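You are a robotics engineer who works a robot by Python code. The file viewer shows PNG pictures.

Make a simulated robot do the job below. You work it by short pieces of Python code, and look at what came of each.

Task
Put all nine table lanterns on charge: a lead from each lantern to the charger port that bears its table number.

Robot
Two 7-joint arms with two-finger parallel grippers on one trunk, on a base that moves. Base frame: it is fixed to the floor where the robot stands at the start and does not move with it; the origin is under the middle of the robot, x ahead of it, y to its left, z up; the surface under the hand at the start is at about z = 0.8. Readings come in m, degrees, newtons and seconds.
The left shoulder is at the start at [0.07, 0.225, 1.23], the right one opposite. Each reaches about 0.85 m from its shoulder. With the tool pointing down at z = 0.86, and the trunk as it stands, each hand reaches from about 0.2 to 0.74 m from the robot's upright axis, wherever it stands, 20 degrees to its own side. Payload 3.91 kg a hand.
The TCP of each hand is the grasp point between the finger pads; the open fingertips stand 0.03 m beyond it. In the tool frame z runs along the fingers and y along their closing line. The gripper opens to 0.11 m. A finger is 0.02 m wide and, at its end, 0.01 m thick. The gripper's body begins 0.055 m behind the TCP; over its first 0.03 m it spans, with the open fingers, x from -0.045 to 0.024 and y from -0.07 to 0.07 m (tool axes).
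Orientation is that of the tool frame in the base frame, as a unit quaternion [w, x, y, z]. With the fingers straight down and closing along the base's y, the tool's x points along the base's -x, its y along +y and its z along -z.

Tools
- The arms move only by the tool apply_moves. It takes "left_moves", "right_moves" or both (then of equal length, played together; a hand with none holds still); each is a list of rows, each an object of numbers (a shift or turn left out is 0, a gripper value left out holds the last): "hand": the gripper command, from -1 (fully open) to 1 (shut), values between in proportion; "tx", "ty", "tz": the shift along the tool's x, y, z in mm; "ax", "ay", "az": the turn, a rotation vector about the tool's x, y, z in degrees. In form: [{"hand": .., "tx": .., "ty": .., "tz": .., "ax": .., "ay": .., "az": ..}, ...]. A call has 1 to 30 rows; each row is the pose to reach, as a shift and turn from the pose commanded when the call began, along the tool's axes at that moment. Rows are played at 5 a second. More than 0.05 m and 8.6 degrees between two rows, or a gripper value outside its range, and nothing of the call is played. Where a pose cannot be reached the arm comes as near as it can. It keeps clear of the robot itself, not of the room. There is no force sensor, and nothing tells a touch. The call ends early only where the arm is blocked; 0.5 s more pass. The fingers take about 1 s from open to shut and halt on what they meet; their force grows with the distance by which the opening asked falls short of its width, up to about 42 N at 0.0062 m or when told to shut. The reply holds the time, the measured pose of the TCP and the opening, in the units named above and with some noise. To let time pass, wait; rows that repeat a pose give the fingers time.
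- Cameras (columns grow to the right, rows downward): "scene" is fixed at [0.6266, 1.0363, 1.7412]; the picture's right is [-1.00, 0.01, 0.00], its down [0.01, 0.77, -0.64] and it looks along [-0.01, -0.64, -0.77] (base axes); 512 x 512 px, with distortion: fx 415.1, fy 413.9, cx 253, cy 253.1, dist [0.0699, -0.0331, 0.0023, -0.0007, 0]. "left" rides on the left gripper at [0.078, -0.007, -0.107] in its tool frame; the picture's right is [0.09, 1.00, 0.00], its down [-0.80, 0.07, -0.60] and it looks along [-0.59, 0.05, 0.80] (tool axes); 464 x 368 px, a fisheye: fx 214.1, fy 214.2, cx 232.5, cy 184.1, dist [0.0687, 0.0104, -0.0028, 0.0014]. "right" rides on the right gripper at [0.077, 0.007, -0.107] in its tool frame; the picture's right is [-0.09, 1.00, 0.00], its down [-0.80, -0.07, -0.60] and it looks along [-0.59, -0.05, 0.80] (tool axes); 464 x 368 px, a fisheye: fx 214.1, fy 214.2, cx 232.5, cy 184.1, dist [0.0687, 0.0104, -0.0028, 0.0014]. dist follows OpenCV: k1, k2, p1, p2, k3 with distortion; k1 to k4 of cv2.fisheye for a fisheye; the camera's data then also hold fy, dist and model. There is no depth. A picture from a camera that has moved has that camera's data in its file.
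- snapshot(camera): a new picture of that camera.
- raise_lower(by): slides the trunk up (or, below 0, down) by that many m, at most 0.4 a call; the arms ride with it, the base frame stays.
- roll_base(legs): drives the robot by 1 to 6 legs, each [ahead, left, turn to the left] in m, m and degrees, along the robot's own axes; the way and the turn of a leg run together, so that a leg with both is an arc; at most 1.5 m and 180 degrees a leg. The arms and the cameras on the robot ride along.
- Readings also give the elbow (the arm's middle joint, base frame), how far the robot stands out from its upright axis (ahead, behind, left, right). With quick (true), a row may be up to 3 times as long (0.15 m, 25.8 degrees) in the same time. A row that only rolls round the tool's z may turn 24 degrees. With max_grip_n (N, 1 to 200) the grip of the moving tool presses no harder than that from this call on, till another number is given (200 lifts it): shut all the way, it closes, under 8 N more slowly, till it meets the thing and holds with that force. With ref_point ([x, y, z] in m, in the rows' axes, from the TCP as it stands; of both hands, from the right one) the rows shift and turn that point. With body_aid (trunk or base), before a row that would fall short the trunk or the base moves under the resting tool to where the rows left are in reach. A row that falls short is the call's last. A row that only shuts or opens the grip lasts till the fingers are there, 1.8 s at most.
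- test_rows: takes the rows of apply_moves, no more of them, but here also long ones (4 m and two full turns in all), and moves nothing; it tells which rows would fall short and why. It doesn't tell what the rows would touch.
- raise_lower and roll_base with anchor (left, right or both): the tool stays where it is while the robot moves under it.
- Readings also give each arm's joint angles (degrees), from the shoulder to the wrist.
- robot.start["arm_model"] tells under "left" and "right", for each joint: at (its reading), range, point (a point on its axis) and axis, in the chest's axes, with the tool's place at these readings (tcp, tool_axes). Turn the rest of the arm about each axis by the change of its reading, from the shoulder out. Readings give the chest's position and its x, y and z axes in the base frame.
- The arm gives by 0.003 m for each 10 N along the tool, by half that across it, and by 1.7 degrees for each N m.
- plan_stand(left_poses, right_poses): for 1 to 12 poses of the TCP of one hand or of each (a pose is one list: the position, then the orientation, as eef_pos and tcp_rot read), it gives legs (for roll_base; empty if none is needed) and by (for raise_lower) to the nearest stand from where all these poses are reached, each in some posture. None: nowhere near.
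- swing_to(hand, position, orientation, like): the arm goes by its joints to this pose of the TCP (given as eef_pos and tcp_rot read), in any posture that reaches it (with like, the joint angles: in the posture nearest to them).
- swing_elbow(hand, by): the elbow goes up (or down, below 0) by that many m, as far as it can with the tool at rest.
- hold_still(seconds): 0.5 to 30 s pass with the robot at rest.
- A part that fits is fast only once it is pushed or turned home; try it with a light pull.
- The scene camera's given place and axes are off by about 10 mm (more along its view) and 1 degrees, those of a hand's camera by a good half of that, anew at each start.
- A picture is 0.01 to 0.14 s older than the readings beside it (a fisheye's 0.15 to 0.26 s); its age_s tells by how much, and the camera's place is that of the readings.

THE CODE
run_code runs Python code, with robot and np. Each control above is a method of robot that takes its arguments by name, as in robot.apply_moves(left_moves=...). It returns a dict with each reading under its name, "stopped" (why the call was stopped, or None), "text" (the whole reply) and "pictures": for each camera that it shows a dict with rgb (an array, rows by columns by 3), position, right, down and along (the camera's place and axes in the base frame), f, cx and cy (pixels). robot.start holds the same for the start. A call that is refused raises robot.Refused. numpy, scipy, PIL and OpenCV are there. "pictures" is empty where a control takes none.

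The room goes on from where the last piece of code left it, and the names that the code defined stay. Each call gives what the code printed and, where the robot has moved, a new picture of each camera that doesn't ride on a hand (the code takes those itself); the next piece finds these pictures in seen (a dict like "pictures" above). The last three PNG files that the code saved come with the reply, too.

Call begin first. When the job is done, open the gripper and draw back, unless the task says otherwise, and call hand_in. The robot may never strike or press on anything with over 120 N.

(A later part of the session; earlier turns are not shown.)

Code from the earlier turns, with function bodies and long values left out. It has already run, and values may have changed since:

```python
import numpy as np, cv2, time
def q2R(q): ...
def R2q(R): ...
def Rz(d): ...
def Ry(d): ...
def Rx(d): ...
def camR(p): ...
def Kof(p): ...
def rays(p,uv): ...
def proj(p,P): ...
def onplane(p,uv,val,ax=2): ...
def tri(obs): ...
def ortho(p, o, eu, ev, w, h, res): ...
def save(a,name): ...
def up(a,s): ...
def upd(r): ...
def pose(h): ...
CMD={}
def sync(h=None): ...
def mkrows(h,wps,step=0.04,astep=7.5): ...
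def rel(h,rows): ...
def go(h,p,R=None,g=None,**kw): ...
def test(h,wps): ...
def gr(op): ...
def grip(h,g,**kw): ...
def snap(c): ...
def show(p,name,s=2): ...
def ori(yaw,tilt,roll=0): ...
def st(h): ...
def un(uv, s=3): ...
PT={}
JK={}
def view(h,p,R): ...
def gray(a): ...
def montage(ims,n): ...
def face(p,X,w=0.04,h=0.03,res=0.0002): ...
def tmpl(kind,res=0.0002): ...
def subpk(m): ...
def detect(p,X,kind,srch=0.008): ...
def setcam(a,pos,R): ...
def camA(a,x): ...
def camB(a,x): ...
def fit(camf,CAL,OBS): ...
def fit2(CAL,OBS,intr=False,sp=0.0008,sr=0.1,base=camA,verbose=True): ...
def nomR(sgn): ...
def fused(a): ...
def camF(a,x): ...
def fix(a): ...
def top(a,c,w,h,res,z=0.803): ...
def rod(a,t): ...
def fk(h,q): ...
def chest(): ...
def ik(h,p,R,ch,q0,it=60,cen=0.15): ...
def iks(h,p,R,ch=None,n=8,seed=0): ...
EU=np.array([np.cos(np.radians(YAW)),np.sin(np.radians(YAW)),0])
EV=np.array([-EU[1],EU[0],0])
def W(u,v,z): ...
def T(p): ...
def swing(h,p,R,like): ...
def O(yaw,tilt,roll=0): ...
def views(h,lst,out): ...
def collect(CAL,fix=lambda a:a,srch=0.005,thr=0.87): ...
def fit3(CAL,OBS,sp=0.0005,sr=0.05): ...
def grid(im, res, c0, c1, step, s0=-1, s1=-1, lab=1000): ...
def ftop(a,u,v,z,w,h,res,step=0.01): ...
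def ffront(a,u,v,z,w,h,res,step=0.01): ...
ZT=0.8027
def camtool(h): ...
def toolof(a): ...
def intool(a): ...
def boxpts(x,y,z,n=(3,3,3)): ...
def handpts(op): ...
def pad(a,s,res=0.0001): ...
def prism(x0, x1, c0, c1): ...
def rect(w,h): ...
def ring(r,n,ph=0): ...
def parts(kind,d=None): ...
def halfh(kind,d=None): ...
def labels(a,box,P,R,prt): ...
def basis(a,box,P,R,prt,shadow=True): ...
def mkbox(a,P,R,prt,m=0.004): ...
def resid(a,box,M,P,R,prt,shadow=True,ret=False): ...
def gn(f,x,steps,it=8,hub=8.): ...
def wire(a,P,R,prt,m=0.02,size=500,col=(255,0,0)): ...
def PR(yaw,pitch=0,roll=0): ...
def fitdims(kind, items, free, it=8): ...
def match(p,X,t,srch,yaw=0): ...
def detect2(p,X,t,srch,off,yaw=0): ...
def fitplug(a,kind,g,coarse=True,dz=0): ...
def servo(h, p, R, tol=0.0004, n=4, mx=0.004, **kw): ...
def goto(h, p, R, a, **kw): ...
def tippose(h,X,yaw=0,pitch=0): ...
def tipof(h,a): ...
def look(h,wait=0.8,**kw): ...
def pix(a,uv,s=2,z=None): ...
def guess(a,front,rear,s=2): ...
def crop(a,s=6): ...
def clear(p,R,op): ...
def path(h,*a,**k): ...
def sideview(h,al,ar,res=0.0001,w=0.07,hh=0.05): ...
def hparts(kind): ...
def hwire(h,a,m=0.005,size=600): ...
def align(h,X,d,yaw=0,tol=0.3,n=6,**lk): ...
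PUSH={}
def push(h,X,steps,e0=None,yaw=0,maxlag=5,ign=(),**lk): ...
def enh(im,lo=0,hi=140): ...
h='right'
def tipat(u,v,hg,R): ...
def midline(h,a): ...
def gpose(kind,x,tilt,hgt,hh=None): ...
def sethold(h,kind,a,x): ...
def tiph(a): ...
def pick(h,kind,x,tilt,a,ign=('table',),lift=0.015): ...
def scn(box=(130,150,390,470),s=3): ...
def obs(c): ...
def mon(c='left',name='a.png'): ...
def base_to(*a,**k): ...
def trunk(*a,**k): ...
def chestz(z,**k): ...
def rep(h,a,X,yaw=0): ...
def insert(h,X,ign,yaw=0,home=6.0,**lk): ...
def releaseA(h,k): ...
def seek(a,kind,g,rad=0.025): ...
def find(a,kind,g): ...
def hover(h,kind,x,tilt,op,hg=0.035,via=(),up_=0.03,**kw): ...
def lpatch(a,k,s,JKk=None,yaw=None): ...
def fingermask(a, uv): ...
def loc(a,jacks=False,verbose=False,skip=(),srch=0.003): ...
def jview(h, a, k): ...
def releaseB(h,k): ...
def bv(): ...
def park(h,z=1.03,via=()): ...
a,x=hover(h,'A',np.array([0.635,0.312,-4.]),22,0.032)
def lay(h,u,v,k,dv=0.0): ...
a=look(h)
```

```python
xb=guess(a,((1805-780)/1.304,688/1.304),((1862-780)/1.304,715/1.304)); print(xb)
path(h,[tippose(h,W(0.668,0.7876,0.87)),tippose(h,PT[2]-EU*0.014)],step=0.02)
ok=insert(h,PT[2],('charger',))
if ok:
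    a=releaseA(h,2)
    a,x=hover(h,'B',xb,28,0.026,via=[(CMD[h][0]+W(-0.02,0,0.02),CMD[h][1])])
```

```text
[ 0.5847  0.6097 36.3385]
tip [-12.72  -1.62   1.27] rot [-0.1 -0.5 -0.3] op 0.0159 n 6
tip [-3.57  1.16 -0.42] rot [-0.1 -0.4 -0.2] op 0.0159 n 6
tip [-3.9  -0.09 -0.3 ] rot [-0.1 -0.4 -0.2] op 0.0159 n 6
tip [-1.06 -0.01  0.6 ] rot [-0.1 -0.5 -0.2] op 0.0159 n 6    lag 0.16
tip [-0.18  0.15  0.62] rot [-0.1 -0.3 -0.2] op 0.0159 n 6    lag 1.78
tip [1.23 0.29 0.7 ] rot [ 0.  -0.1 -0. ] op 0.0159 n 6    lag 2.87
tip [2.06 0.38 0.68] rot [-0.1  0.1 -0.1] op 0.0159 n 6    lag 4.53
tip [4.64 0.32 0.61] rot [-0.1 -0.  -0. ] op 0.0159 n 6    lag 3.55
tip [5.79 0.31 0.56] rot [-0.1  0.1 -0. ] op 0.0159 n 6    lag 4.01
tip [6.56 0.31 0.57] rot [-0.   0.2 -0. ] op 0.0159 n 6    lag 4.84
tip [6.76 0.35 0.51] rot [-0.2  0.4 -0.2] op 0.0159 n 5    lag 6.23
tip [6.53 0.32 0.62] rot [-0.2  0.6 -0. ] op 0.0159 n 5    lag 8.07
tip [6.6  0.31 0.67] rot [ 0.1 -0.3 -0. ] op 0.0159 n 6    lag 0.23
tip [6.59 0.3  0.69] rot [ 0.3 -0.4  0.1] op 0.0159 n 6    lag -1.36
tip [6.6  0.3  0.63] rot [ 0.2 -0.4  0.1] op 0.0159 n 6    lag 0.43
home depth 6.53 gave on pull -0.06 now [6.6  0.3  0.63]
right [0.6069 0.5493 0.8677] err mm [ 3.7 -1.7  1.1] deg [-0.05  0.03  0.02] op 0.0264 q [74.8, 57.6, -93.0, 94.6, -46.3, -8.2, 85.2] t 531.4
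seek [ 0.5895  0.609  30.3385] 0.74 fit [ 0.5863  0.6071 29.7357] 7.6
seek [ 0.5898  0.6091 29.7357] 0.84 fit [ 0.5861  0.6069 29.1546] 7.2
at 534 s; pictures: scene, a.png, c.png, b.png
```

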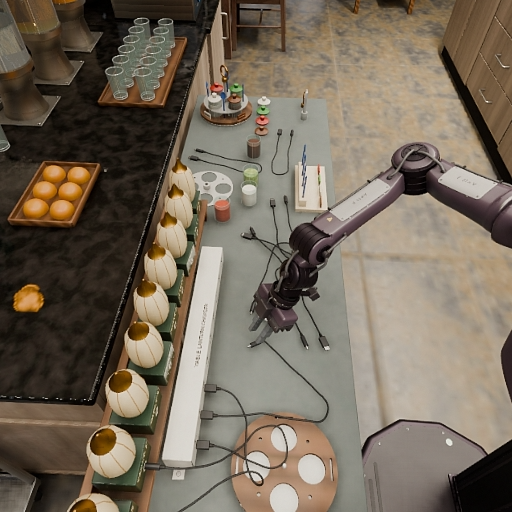

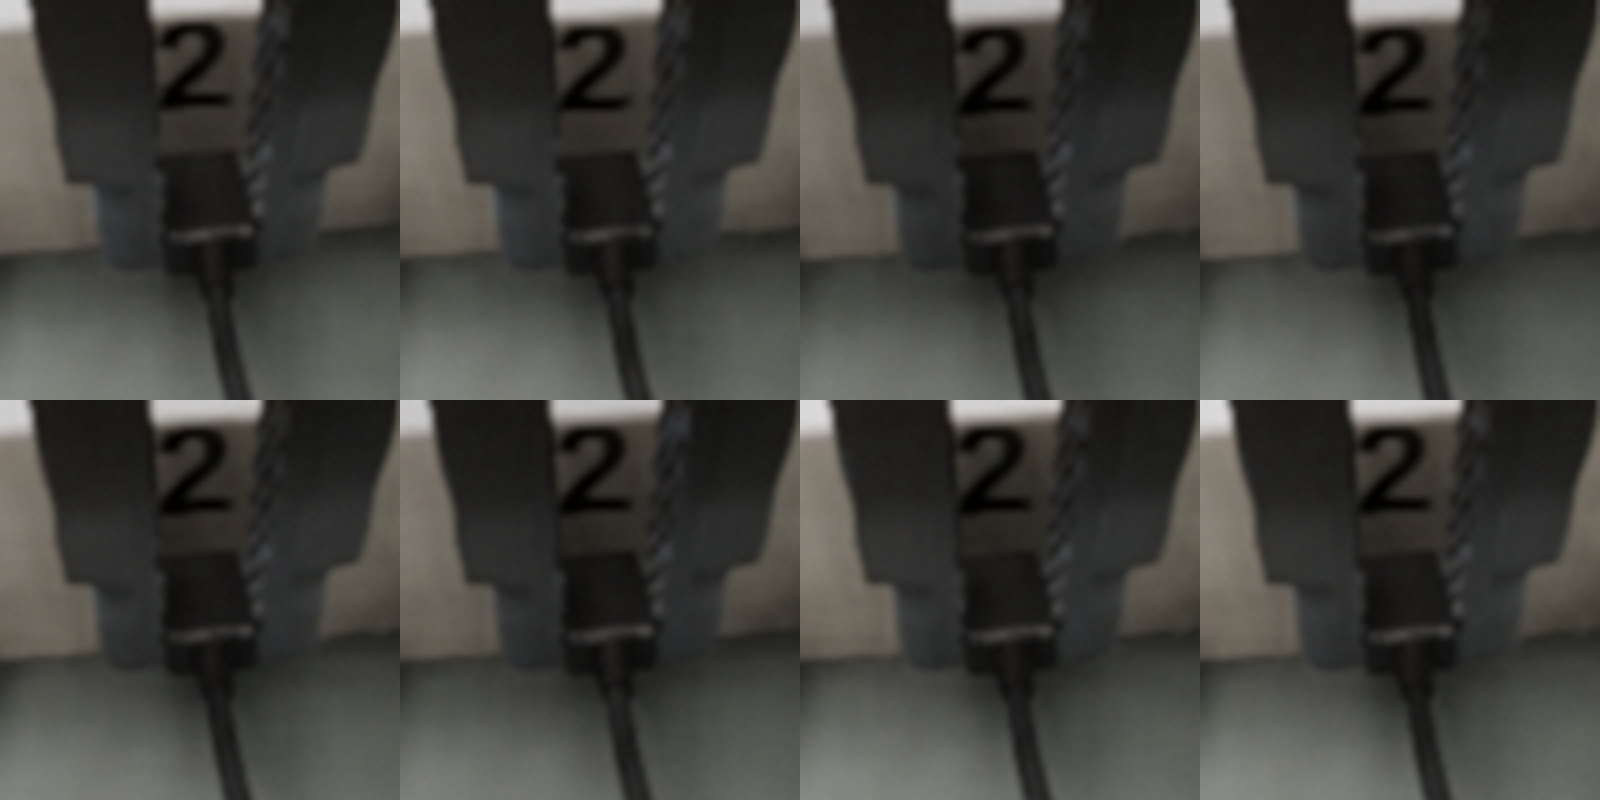

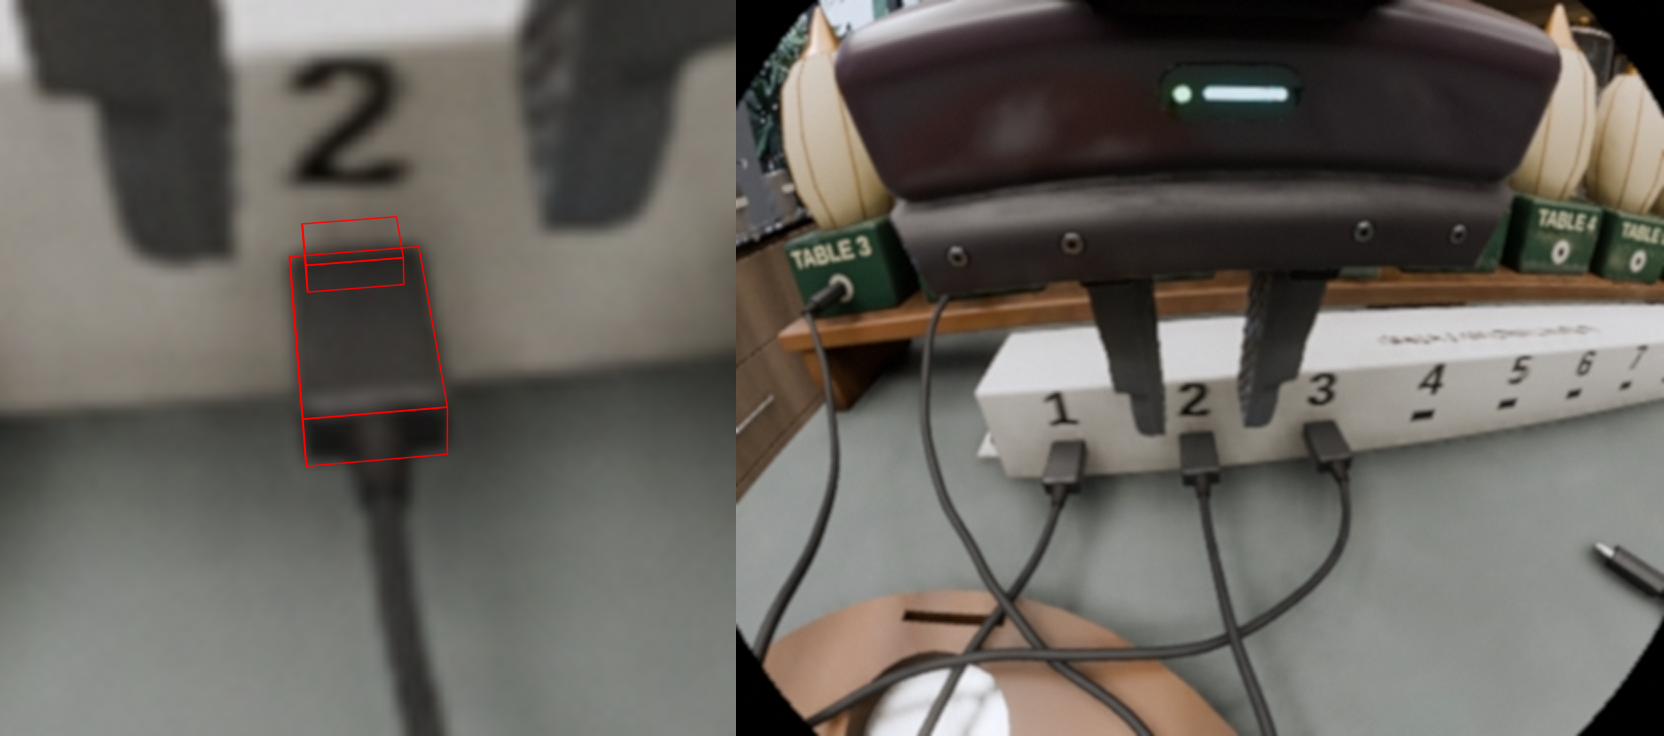

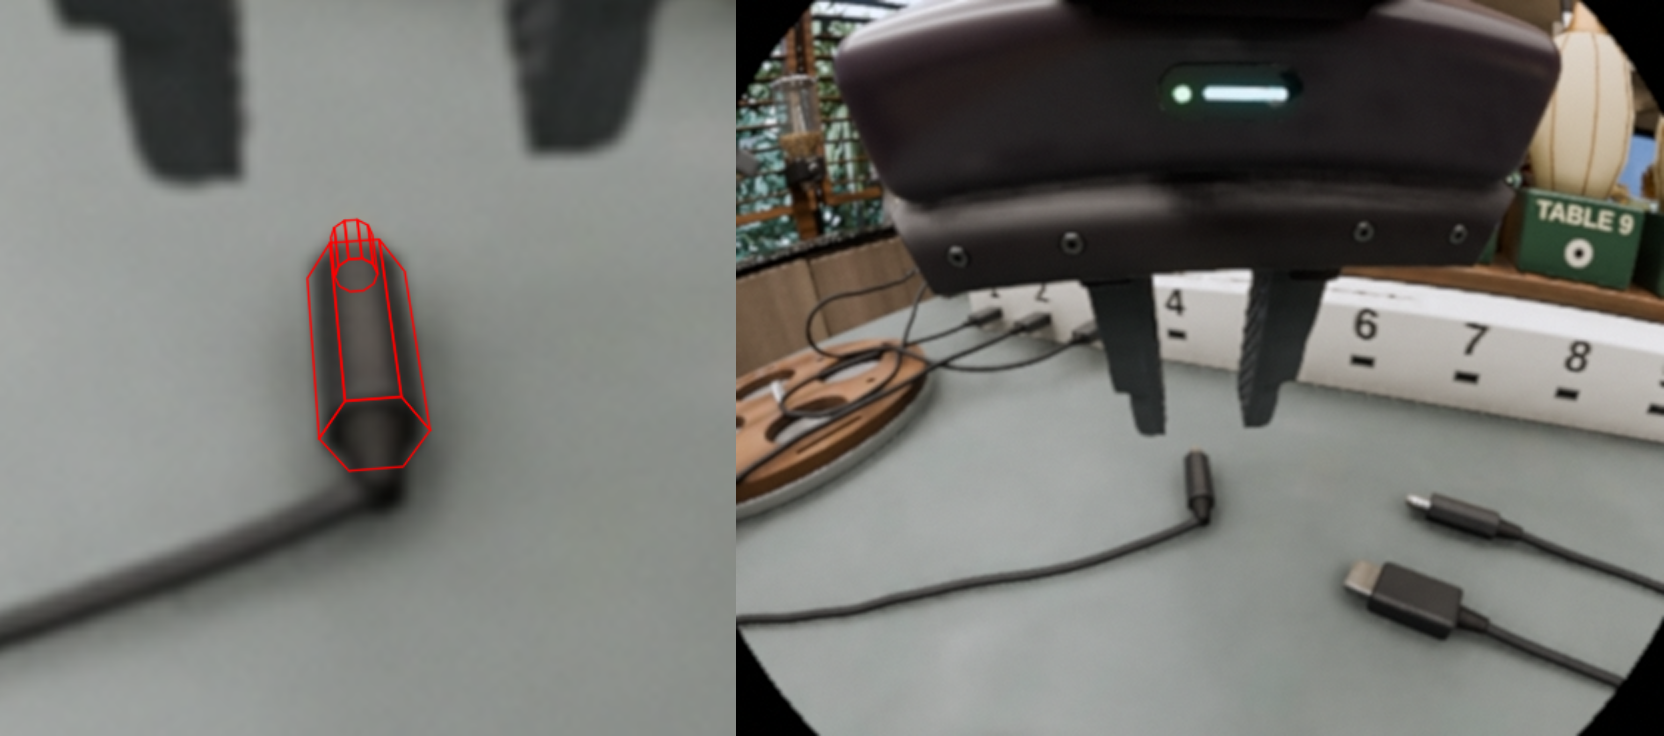

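```python
pick(h,'B',x,28,a)
path(h,[tippose(h,W(0.62,0.66,0.93),10,3),tippose(h,W(0.70,0.7077,0.92)),tippose(h,JK[2]-EU*0.025)],step=0.02); st(h)
a=look(h,jacks=(1,5,7,4),verbose=True); rep(h,a,JK[2]); jview(h,a,2)
```

```text
x [ 0.5861  0.6069 29.1546] x1 [ 0.5854  0.6064 28.5827] 9.362256232275103
tip height -0.48 n 4
x0 [ 0.585   0.6065 28.8496] 9.053272516999549
op 0.0102
held [-13.3568   1.1     33.676 ] tilt 28.067623103367076
op 0.0102
right [0.7485 0.6552 0.9152] err mm [ 2.2 -0.3  0.9] deg [-0.06 -0.2   0.02] op 0.0102 q [80.8, 19.4, -88.2, 58.7, -60.3, -23.5, 122.3] t 544.6
loc {'d2': 0.33, 'd3': 0.07, 'p4': 0.01, 'd4': 0.2, 't1l': 0.2, 't1r': 0.14, 'j5': 0.19, 't5l': 0.09, 't5r': 0.14, 'j7': 0.14, 't7l': 0.06, 't7r': 0.06, 'j4': 0.16, 't4l': 0.12, 't4r': 0.16} [-0.61 -0.19  0.15]
tip [-23.21  -0.97   0.87] rot [-0.  -0.1  0.1] op 0.0102 n 15
at 545 s; pictures: scene, a.png, b.png
```

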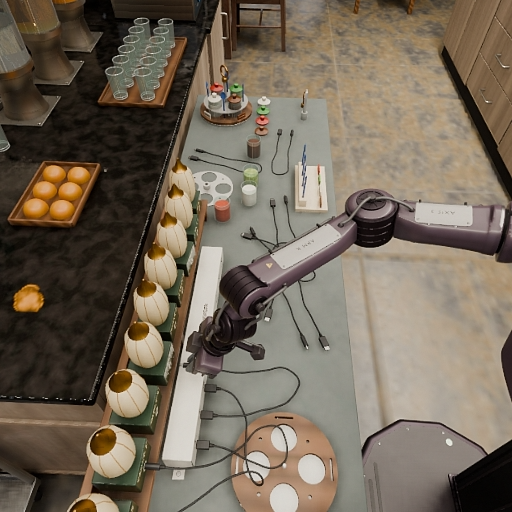

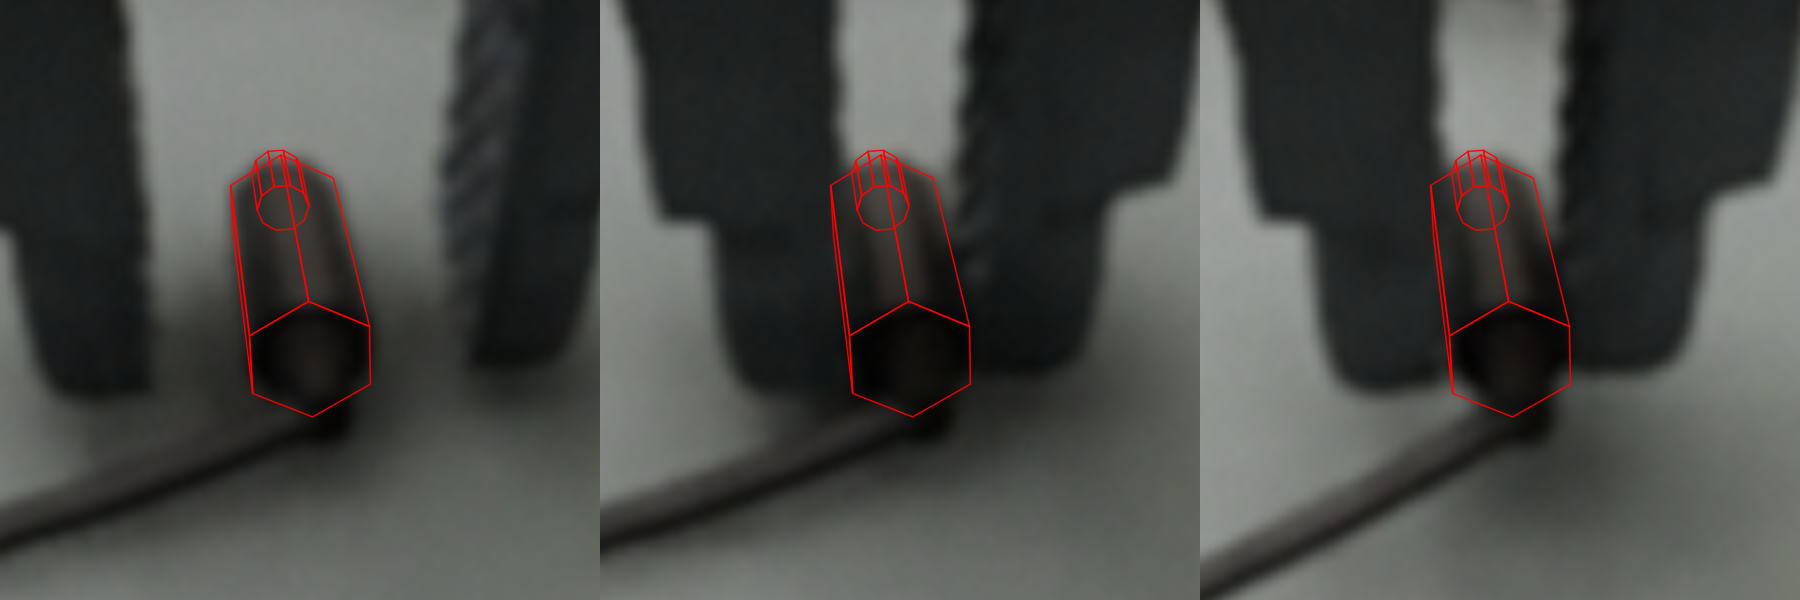

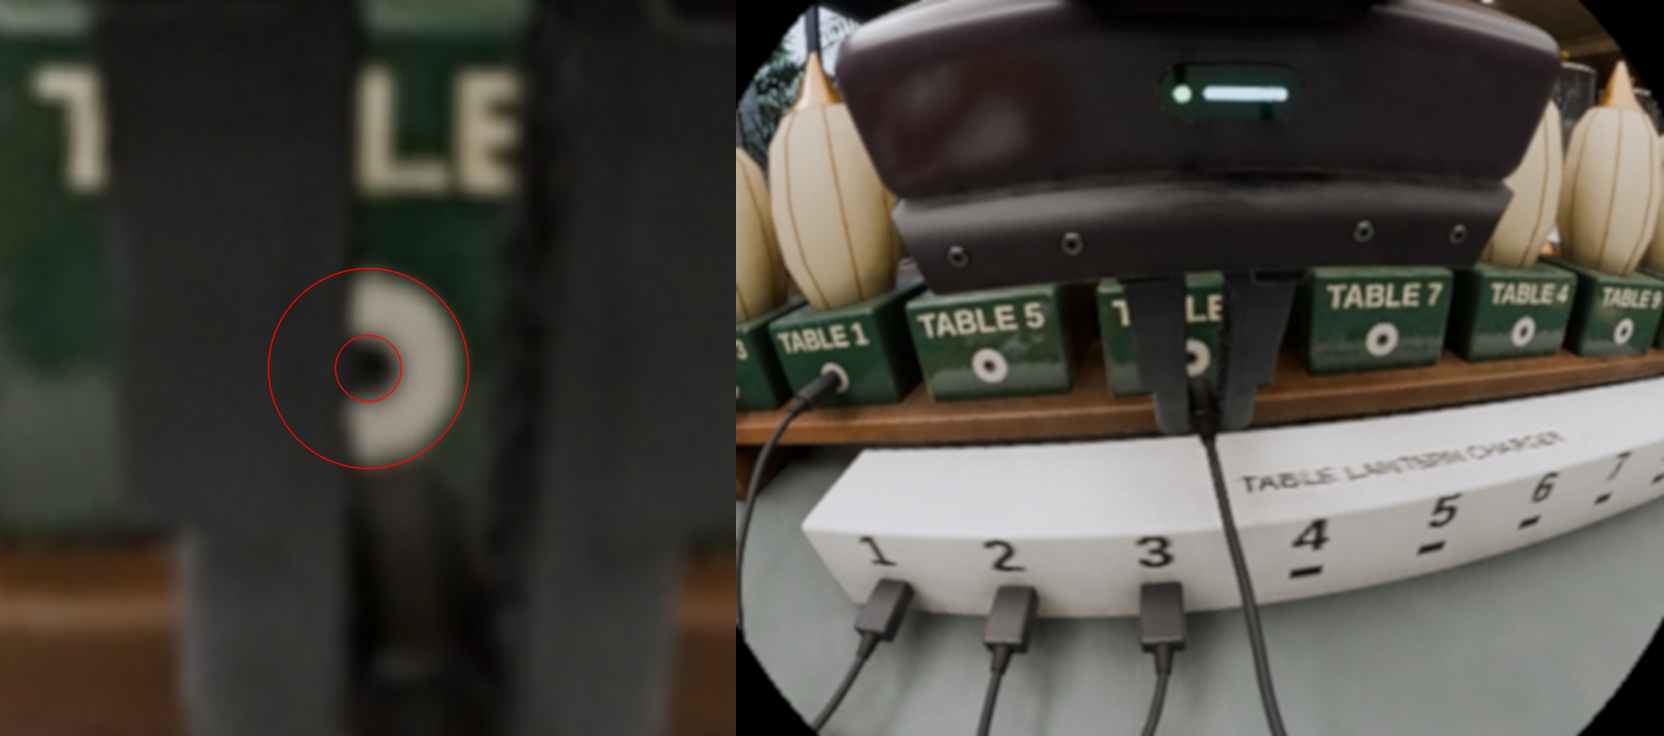

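```python
ok=insert(h,JK[2],('base2','globe2'),home=13,jacks=(1,5,7,4))
save(montage(PUSH['ims'][:16],4),'a.png')
```

```text
tip [-23.13  -1.08   0.92] rot [-0.  -0.1  0.1] op 0.0102 n 15
tip [-3.28  0.75  0.26] rot [ 0.  -0.1  0.1] op 0.0102 n 11
tip [-3.59  0.73  0.14] rot [ 0.1 -0.4 -0.3] op 0.0102 n 12
tip [-4.87 -1.5  -0.71] rot [ 0.  -0.2 -0.3] op 0.0102 n 12
tip [-4.29 -0.5   0.41] rot [ 0.1 -0.1 -0.3] op 0.0102 n 11
tip [-2.72  0.5   0.29] rot [ 0.2 -0.1 -0.1] op 0.0102 n 11    lag 1.43
tip [-0.92  0.47  0.25] rot [ 0.2 -0.  -0.1] op 0.0102 n 11    lag 2.13
tip [0.53 0.45 0.27] rot [ 0.1  0.1 -0.1] op 0.0102 n 11    lag 3.18
tip [1.91 0.44 0.29] rot [0.1 0.2 0. ] op 0.0102 n 10    lag 4.3
tip [5.28 0.39 0.35] rot [ 0.1  0.  -0.2] op 0.0102 n 9    lag 2.53
tip [5.97 0.37 0.36] rot [ 0.2  0.1 -0.1] op 0.0102 n 9    lag 3.44
tip [6.25 0.32 0.32] rot [ 0.1  0.4 -0.2] op 0.0102 n 10    lag 4.76
tip [ 8.9  -0.5   0.23] rot [-0.   0.5 -0.2] op 0.0102 n 9    lag 3.7
tip [10.   -0.84  0.21] rot [-0.   0.5 -0.2] op 0.0102 n 8    lag 4.2
tip [13.77 -1.43  0.18] rot [-0.1  0.2 -0.3] op 0.0102 n 9    lag 2.03
tip [13.77 -1.43  0.18] rot [-0.1  0.3 -0.3] op 0.0102 n 9    lag 3.64
tip [13.8  -1.44  0.17] rot [-0.1  0.5 -0.4] op 0.0102 n 9    lag 5.21
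tip [13.86 -1.39  0.14] rot [-0.2  0.7 -0.4] op 0.0102 n 9    lag 6.75
tip [13.78 -1.43  0.2 ] rot [-0.   0.  -0.3] op 0.0102 n 9    lag 0.38
tip [13.69 -1.4   0.23] rot [-0.  -0.3 -0.5] op 0.0102 n 9    lag -1.14
tip [13.72 -1.37  0.22] rot [-0.1 -0.2 -0.5] op 0.0102 n 9    lag 0.64
home depth 13.86 gave on pull 0.16 now [13.72 -1.37  0.22]
at 573 s; pictures: scene, a.png
```

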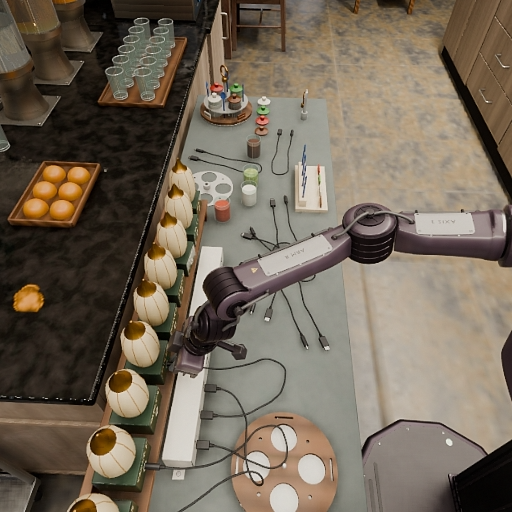

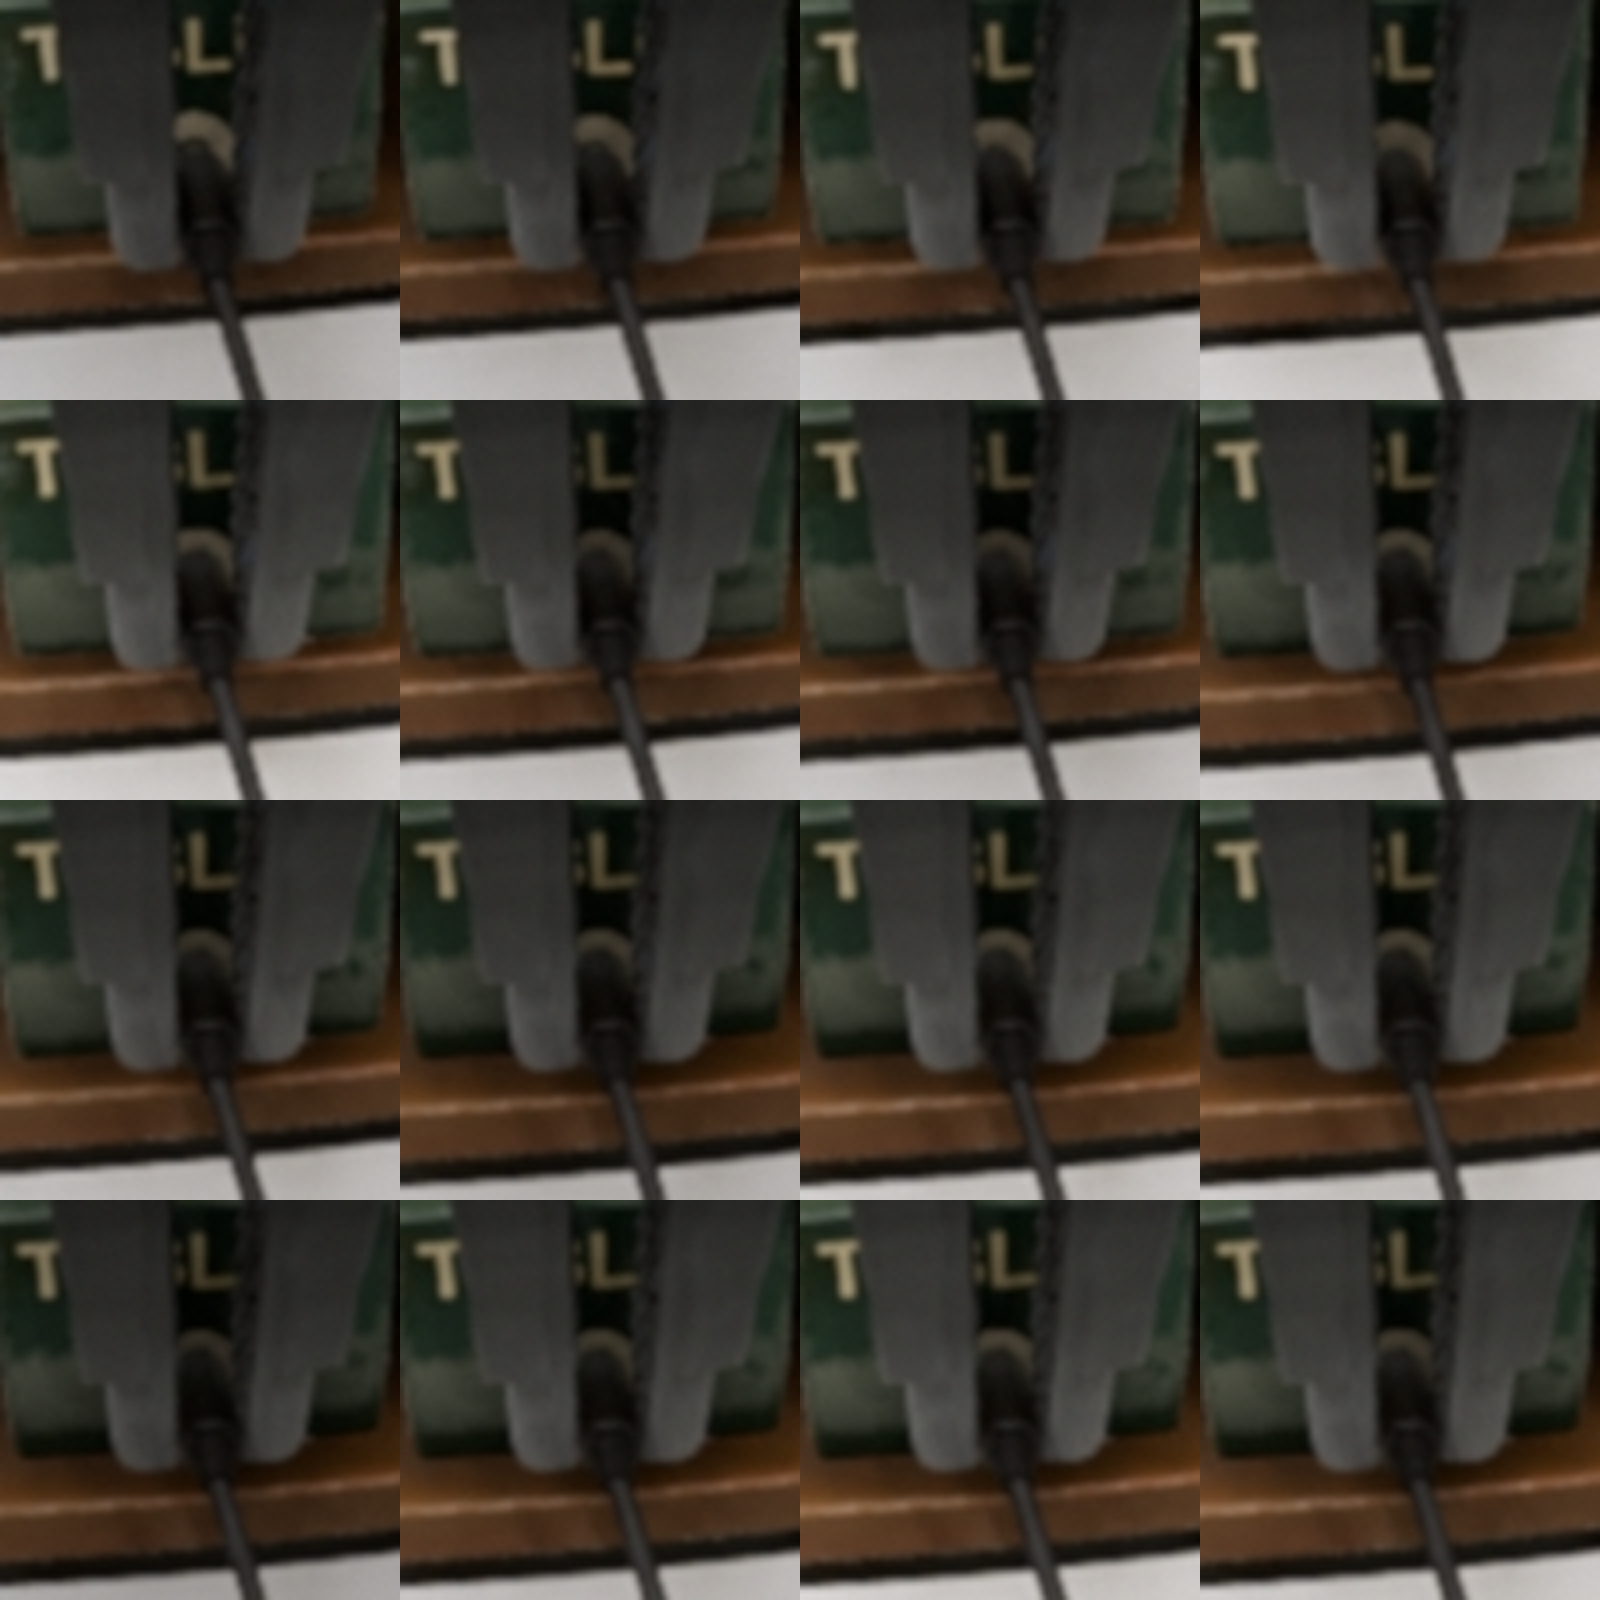

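```python
JK0={k:v.copy() for k,v in JK.items()}
JK[2]=W(0.7662,0.7077-0.0017,0.8908)
a=releaseB(h,2)
park(h,via=[(W(0.63,0.70,1.0),O(0,35))])
base_to(0,0.62)
grip(h,-1)
HV=[]
views('right',[((0.58,0.33,0.88),(0,10)),((0.50,0.33,0.87),(0,10)),((0.52,0.42,0.88),(75,20)),((0.56,0.30,0.88),(60,15))],HV)
HV=[loc(q) for q in HV]
save(montage([enh(up(q['rgb'][::-1,::-1][135:,60:404],2.7),0,170) for q in HV[:4]],2),'a.png')
```

```text
loc {'d3': 0.01, 't1l': 0.02, 't1r': 0.02, 'j5': 0.1, 't5l': 0.1, 't2l': 0.18, 't2r': 0.32, 'j7': 0.02, 't7r': 0.16, 'j4': 0.04, 't4l': 0.22, 't4r': 0.15} [0.06 0.45 0.12]
base [-0.003   0.6178] -0.05
right [0.6024 0.286  0.8802] err mm [ 0.5 -2.2  0.2] deg [ 0.11 -0.23  0.03] op 0.1098 q [76.6, 46.2, -85.8, 76.1, -73.1, -12.5, 117.3] t 586.0
right [0.5239 0.2921 0.8705] err mm [ 1.8 -1.8  0.5] deg [ 0.11 -0.23  0.03] op 0.1098 q [71.4, 58.2, -84.2, 97.1, -72.4, -16.9, 125.3] t 587.6
right [0.5495 0.3823 0.8806] err mm [1.1 0.1 0.6] deg [-0.17  0.07  0.05] op 0.1098 q [75.5, 51.3, -88.9, 90.6, -63.8, 2.7, 52.4] t 591.2
right [0.5805 0.2585 0.882 ] err mm [ 0.7 -1.2  2. ] deg [-0.18  0.08 -0.14] op 0.1098 q [79.2, 54.6, -91.3, 76.4, -66.9, 5.5, 51.7] t 593.7
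at 594 s; pictures: scene, c.png, a.png
```

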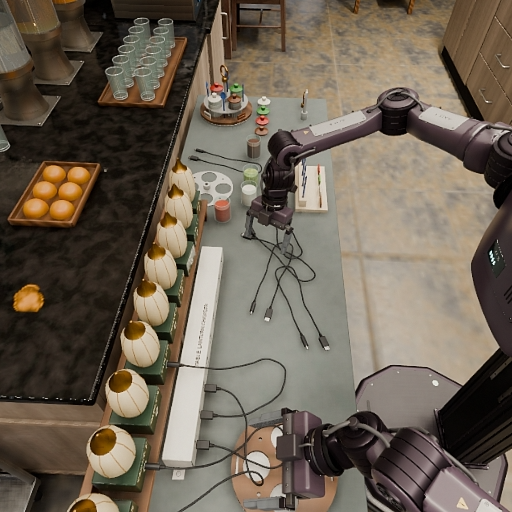

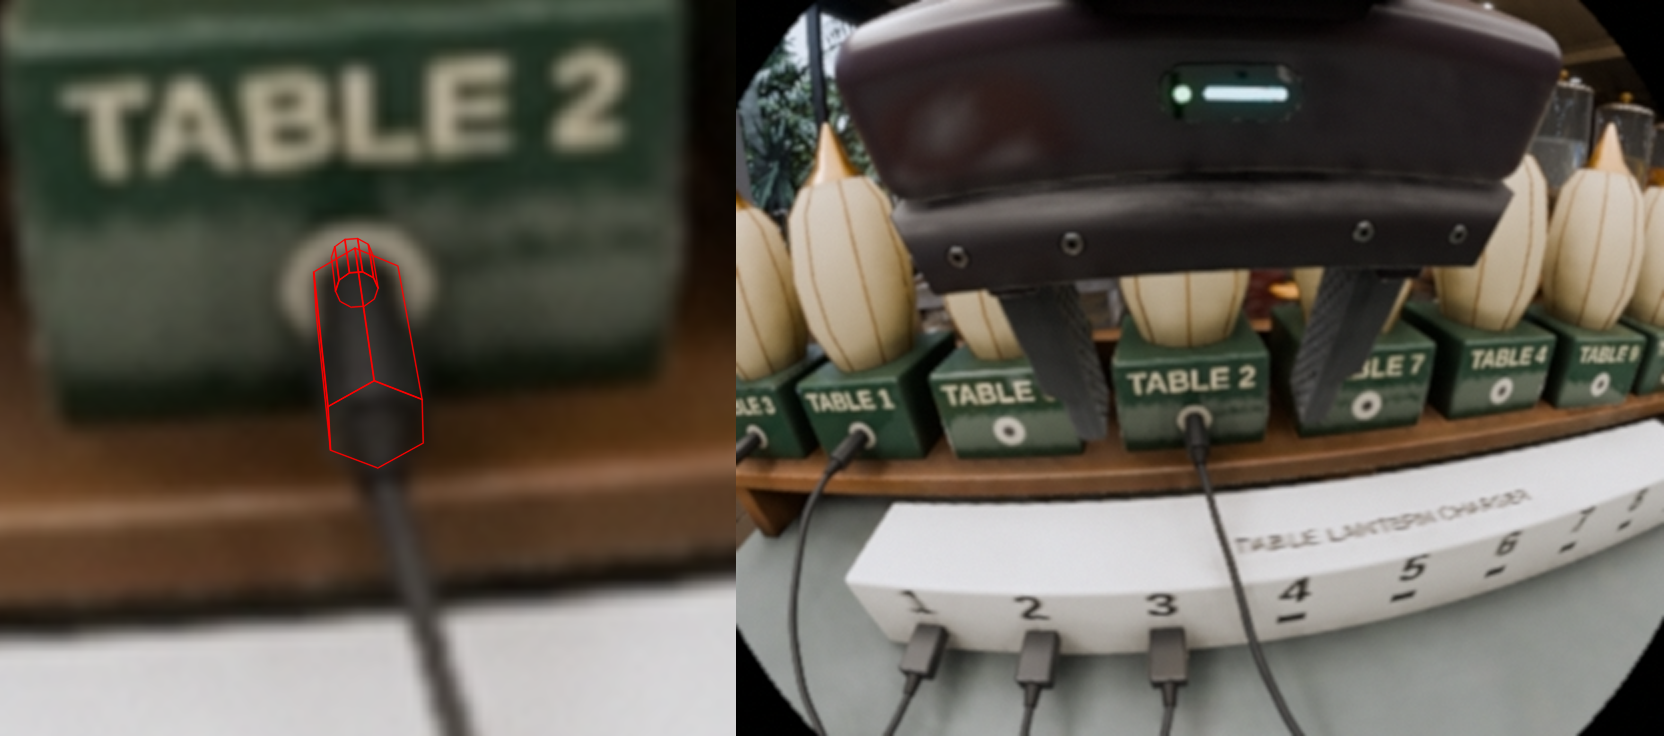

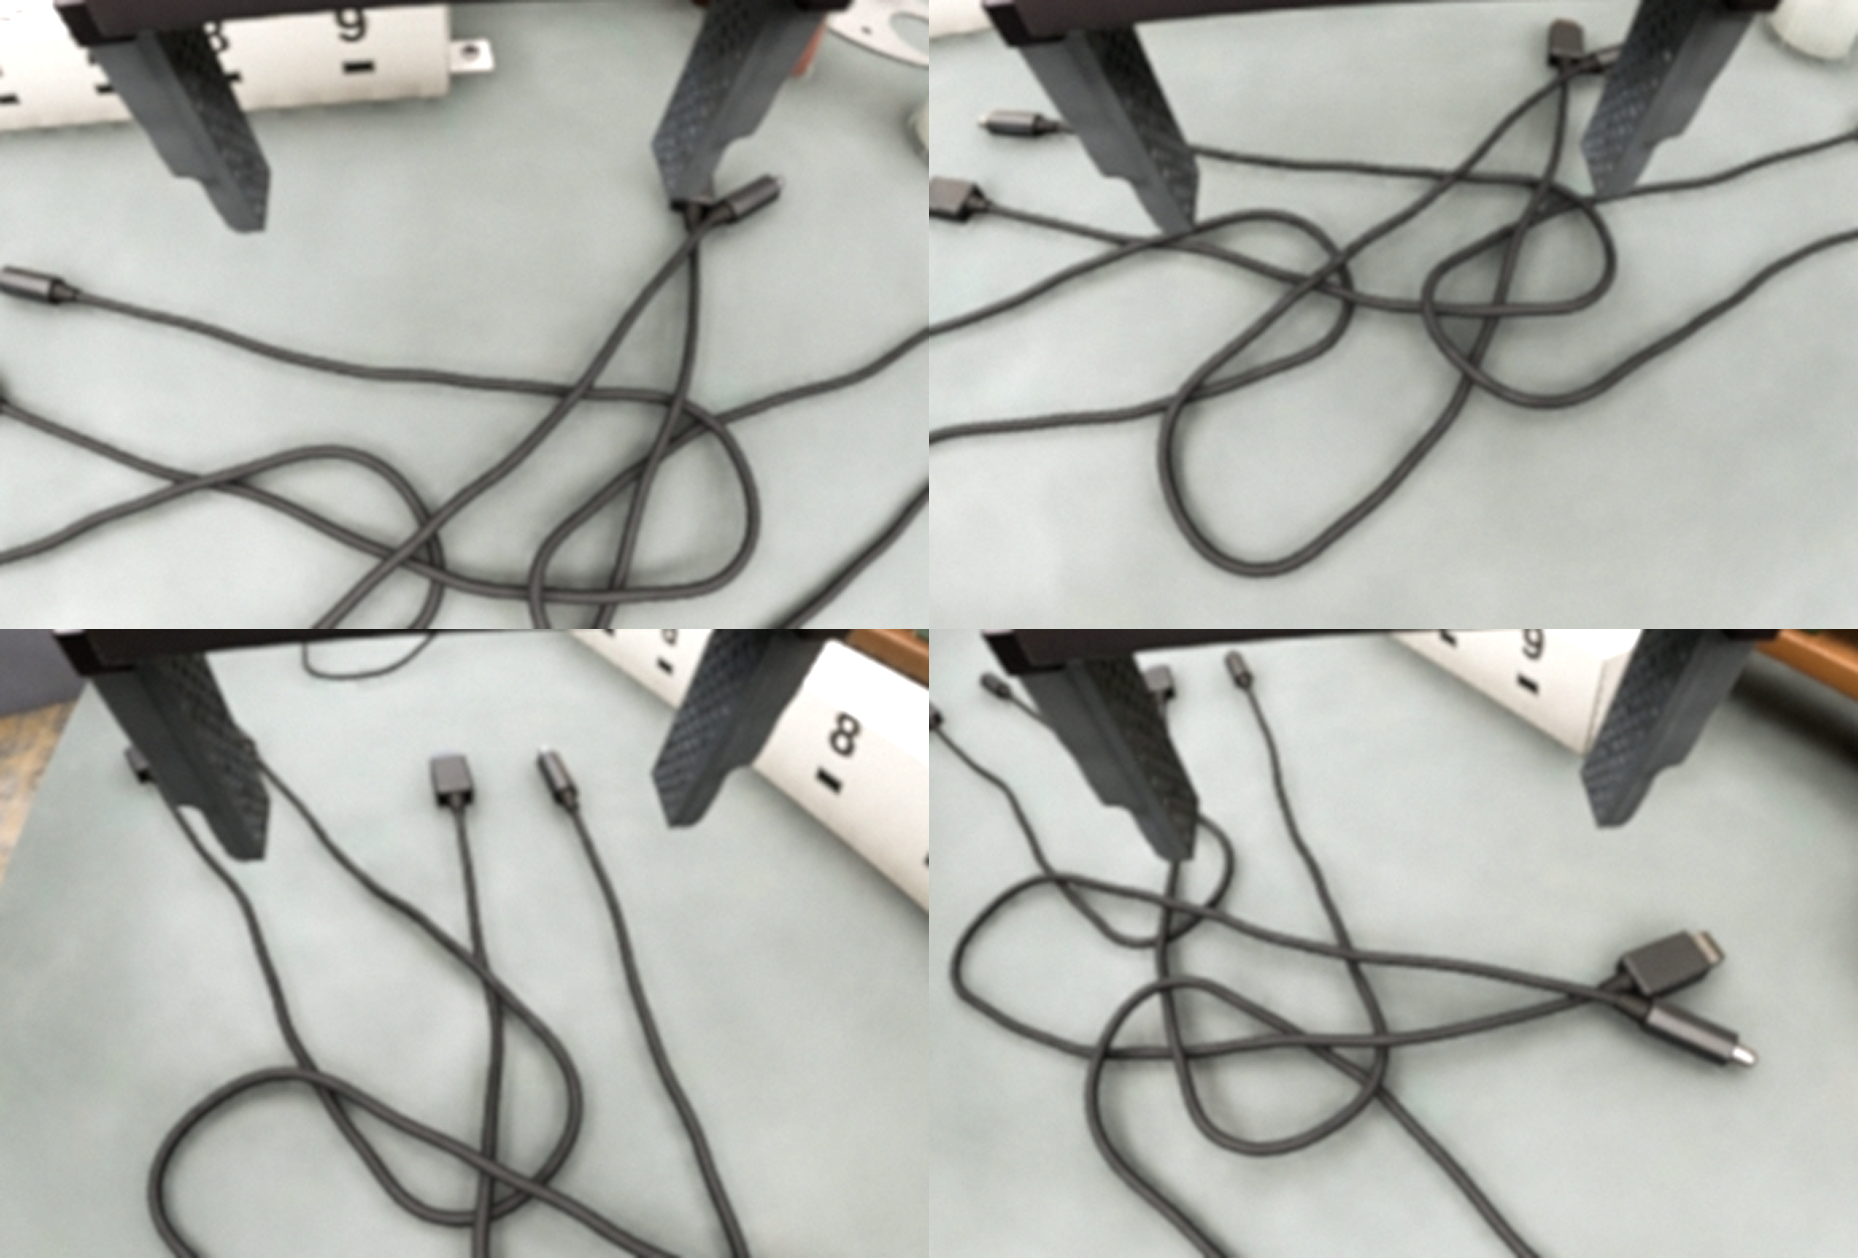

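```python
path(h,[(W(0.5,0.42,0.95),O(70,22))])
park('left',1.08)
base_to(0,0.72)
a,x=hover(h,'A',np.array([0.400,0.602,109.]),22,0.032)
```

```text
base [-0.0017  0.7213] -0.15
right [0.4508 0.5492 0.8659] err mm [ 1.8  0.8 -1. ] deg [-0.09  0.29  0.09] op 0.0323 q [74.4, 52.0, -93.7, 106.2, -65.0, 4.7, 33.0] t 602.2
seek [  0.4071   0.5786 100.    ] 0.57 fit [  0.4081   0.5778 100.5738] 20.5
seek [  0.3984   0.5824 121.5738] 0.53 fit [  0.401    0.5824 113.449 ] 20.6
at 605 s; pictures: scene, b.png
```

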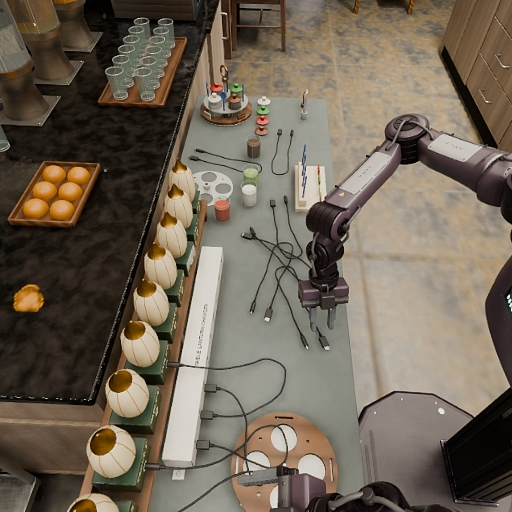

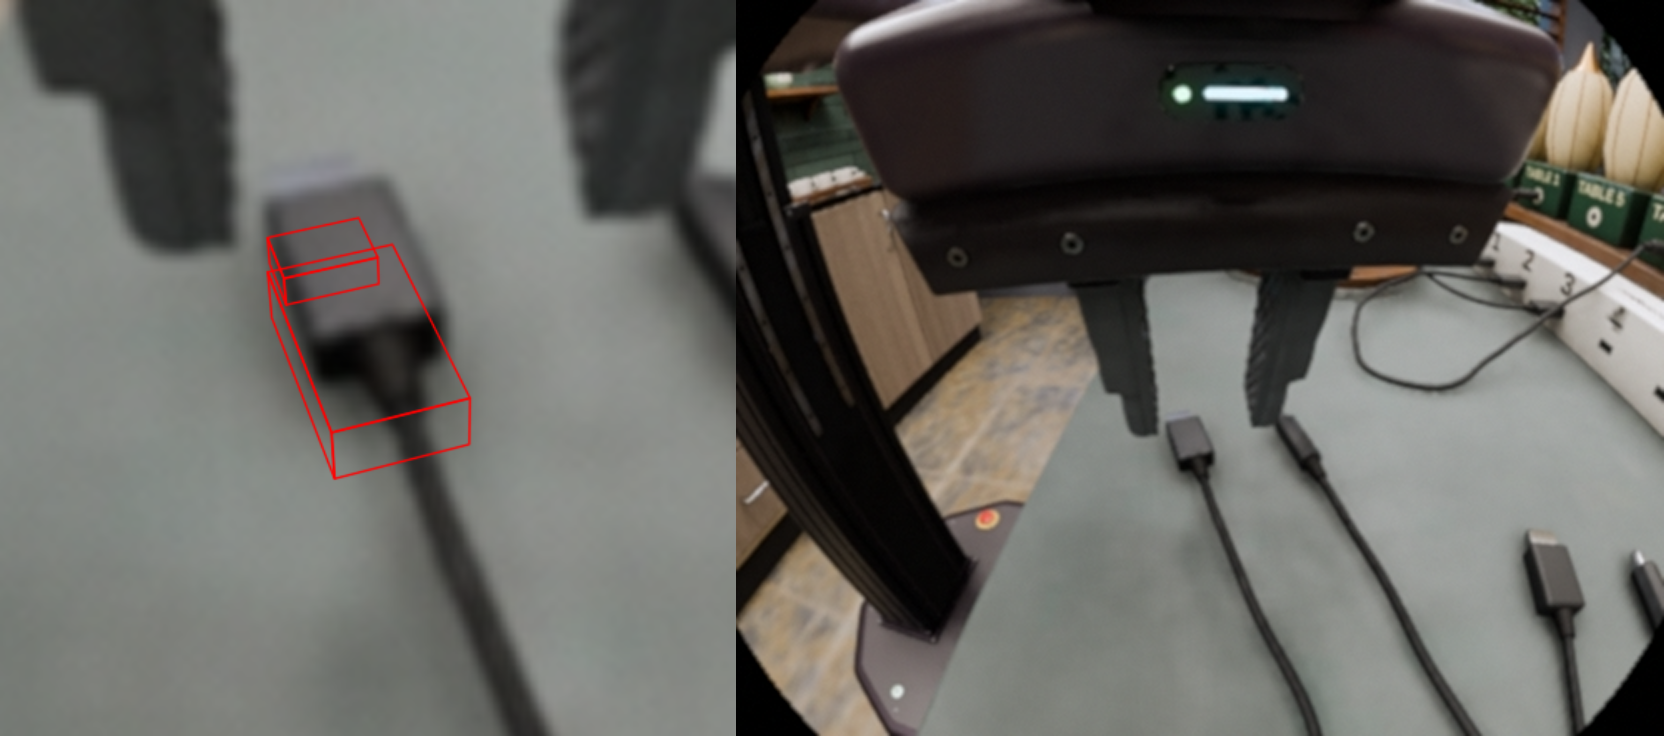

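```python
def seek(a,kind,g,rad=0.025):
    res=0.0005; c=np.array(g[:2])-0.014*np.array([np.cos(np.radians(g[2])),np.sin(np.radians(g[2]))])
    im=gray(ortho(a,W(c[0],c[1],ZT+halfh(kind)),EU,EV,0.12,0.12,res)); bg=np.percentile(im,70); D=np.clip((0.88*bg-im)/(0.12*bg),0,1).astype(np.float32)
    wb=0.017 if kind=='A' else 0.012; best=None; n=101; U,V=np.meshgrid((np.arange(n)-50)*res,(np.arange(n)-50)*res)
    Y,X=np.mgrid[:D.shape[0],:D.shape[1]]; far=np.hypot(X-120,Y-120)*res>rad
    for dy in range(-30,31,3):
        t=np.radians(g[2]+dy); x=U*np.cos(t)+V*np.sin(t); y=-U*np.sin(t)+V*np.cos(t)
        ins=(abs(x)<0.018)&(abs(y)<wb/2); out=(abs(x-0.002)<0.024)&(abs(y)<wb/2+0.006)&~ins&~((x<0)&(abs(y)<0.004))
        K=(ins/ins.sum()-0.9*out/out.sum()).astype(np.float32); m=cv2.filter2D(D,-1,K); m[far]=-9
        j,i=np.unravel_index(m.argmax(),m.shape)
        if best is None or m[j,i]>best[0]: best=(m[j,i],c[0]+(i-120)*res+0.013*np.cos(t),c[1]+(j-120)*res+0.013*np.sin(t),g[2]+dy)
    return np.array(best[1:]),best[0]
def find(a,kind,g):
    g2,s=seek(a,kind,g); c=[fitplug(a,kind,g2,False)]
    if c[0][1]>8: c.append(fitplug(a,kind,g,True))
    x,rms,im=min(c,key=lambda o:o[1]); print('seek',g2,round(s,2),'fit',x,round(rms,1))
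    save(np.hstack([cv2.resize(im,(736,736)),up(a['rgb'][::-1,::-1],2)]),'b.png')
    if rms>14: raise RuntimeError('bad fit')
    return x
x=find(a,'A',[0.400,0.602,109.])
a,x=hover(h,'A',x,22,0.032,up_=0)
```

```text
seek [  0.4005   0.5958 106.    ] 0.66 fit [  0.3988   0.5967 109.9158] 6.1
right [0.4482 0.5436 0.8665] err mm [ 0.4  0.3 -0.4] deg [-0.   -0.14 -0.24] op 0.0323 q [74.0, 52.8, -93.1, 106.6, -65.6, 4.7, 31.7] t 605.8
seek [  0.399    0.597  112.9158] 0.66 fit [  0.3989   0.5974 109.754 ] 6.3
at 607 s; pictures: scene, b.png
```

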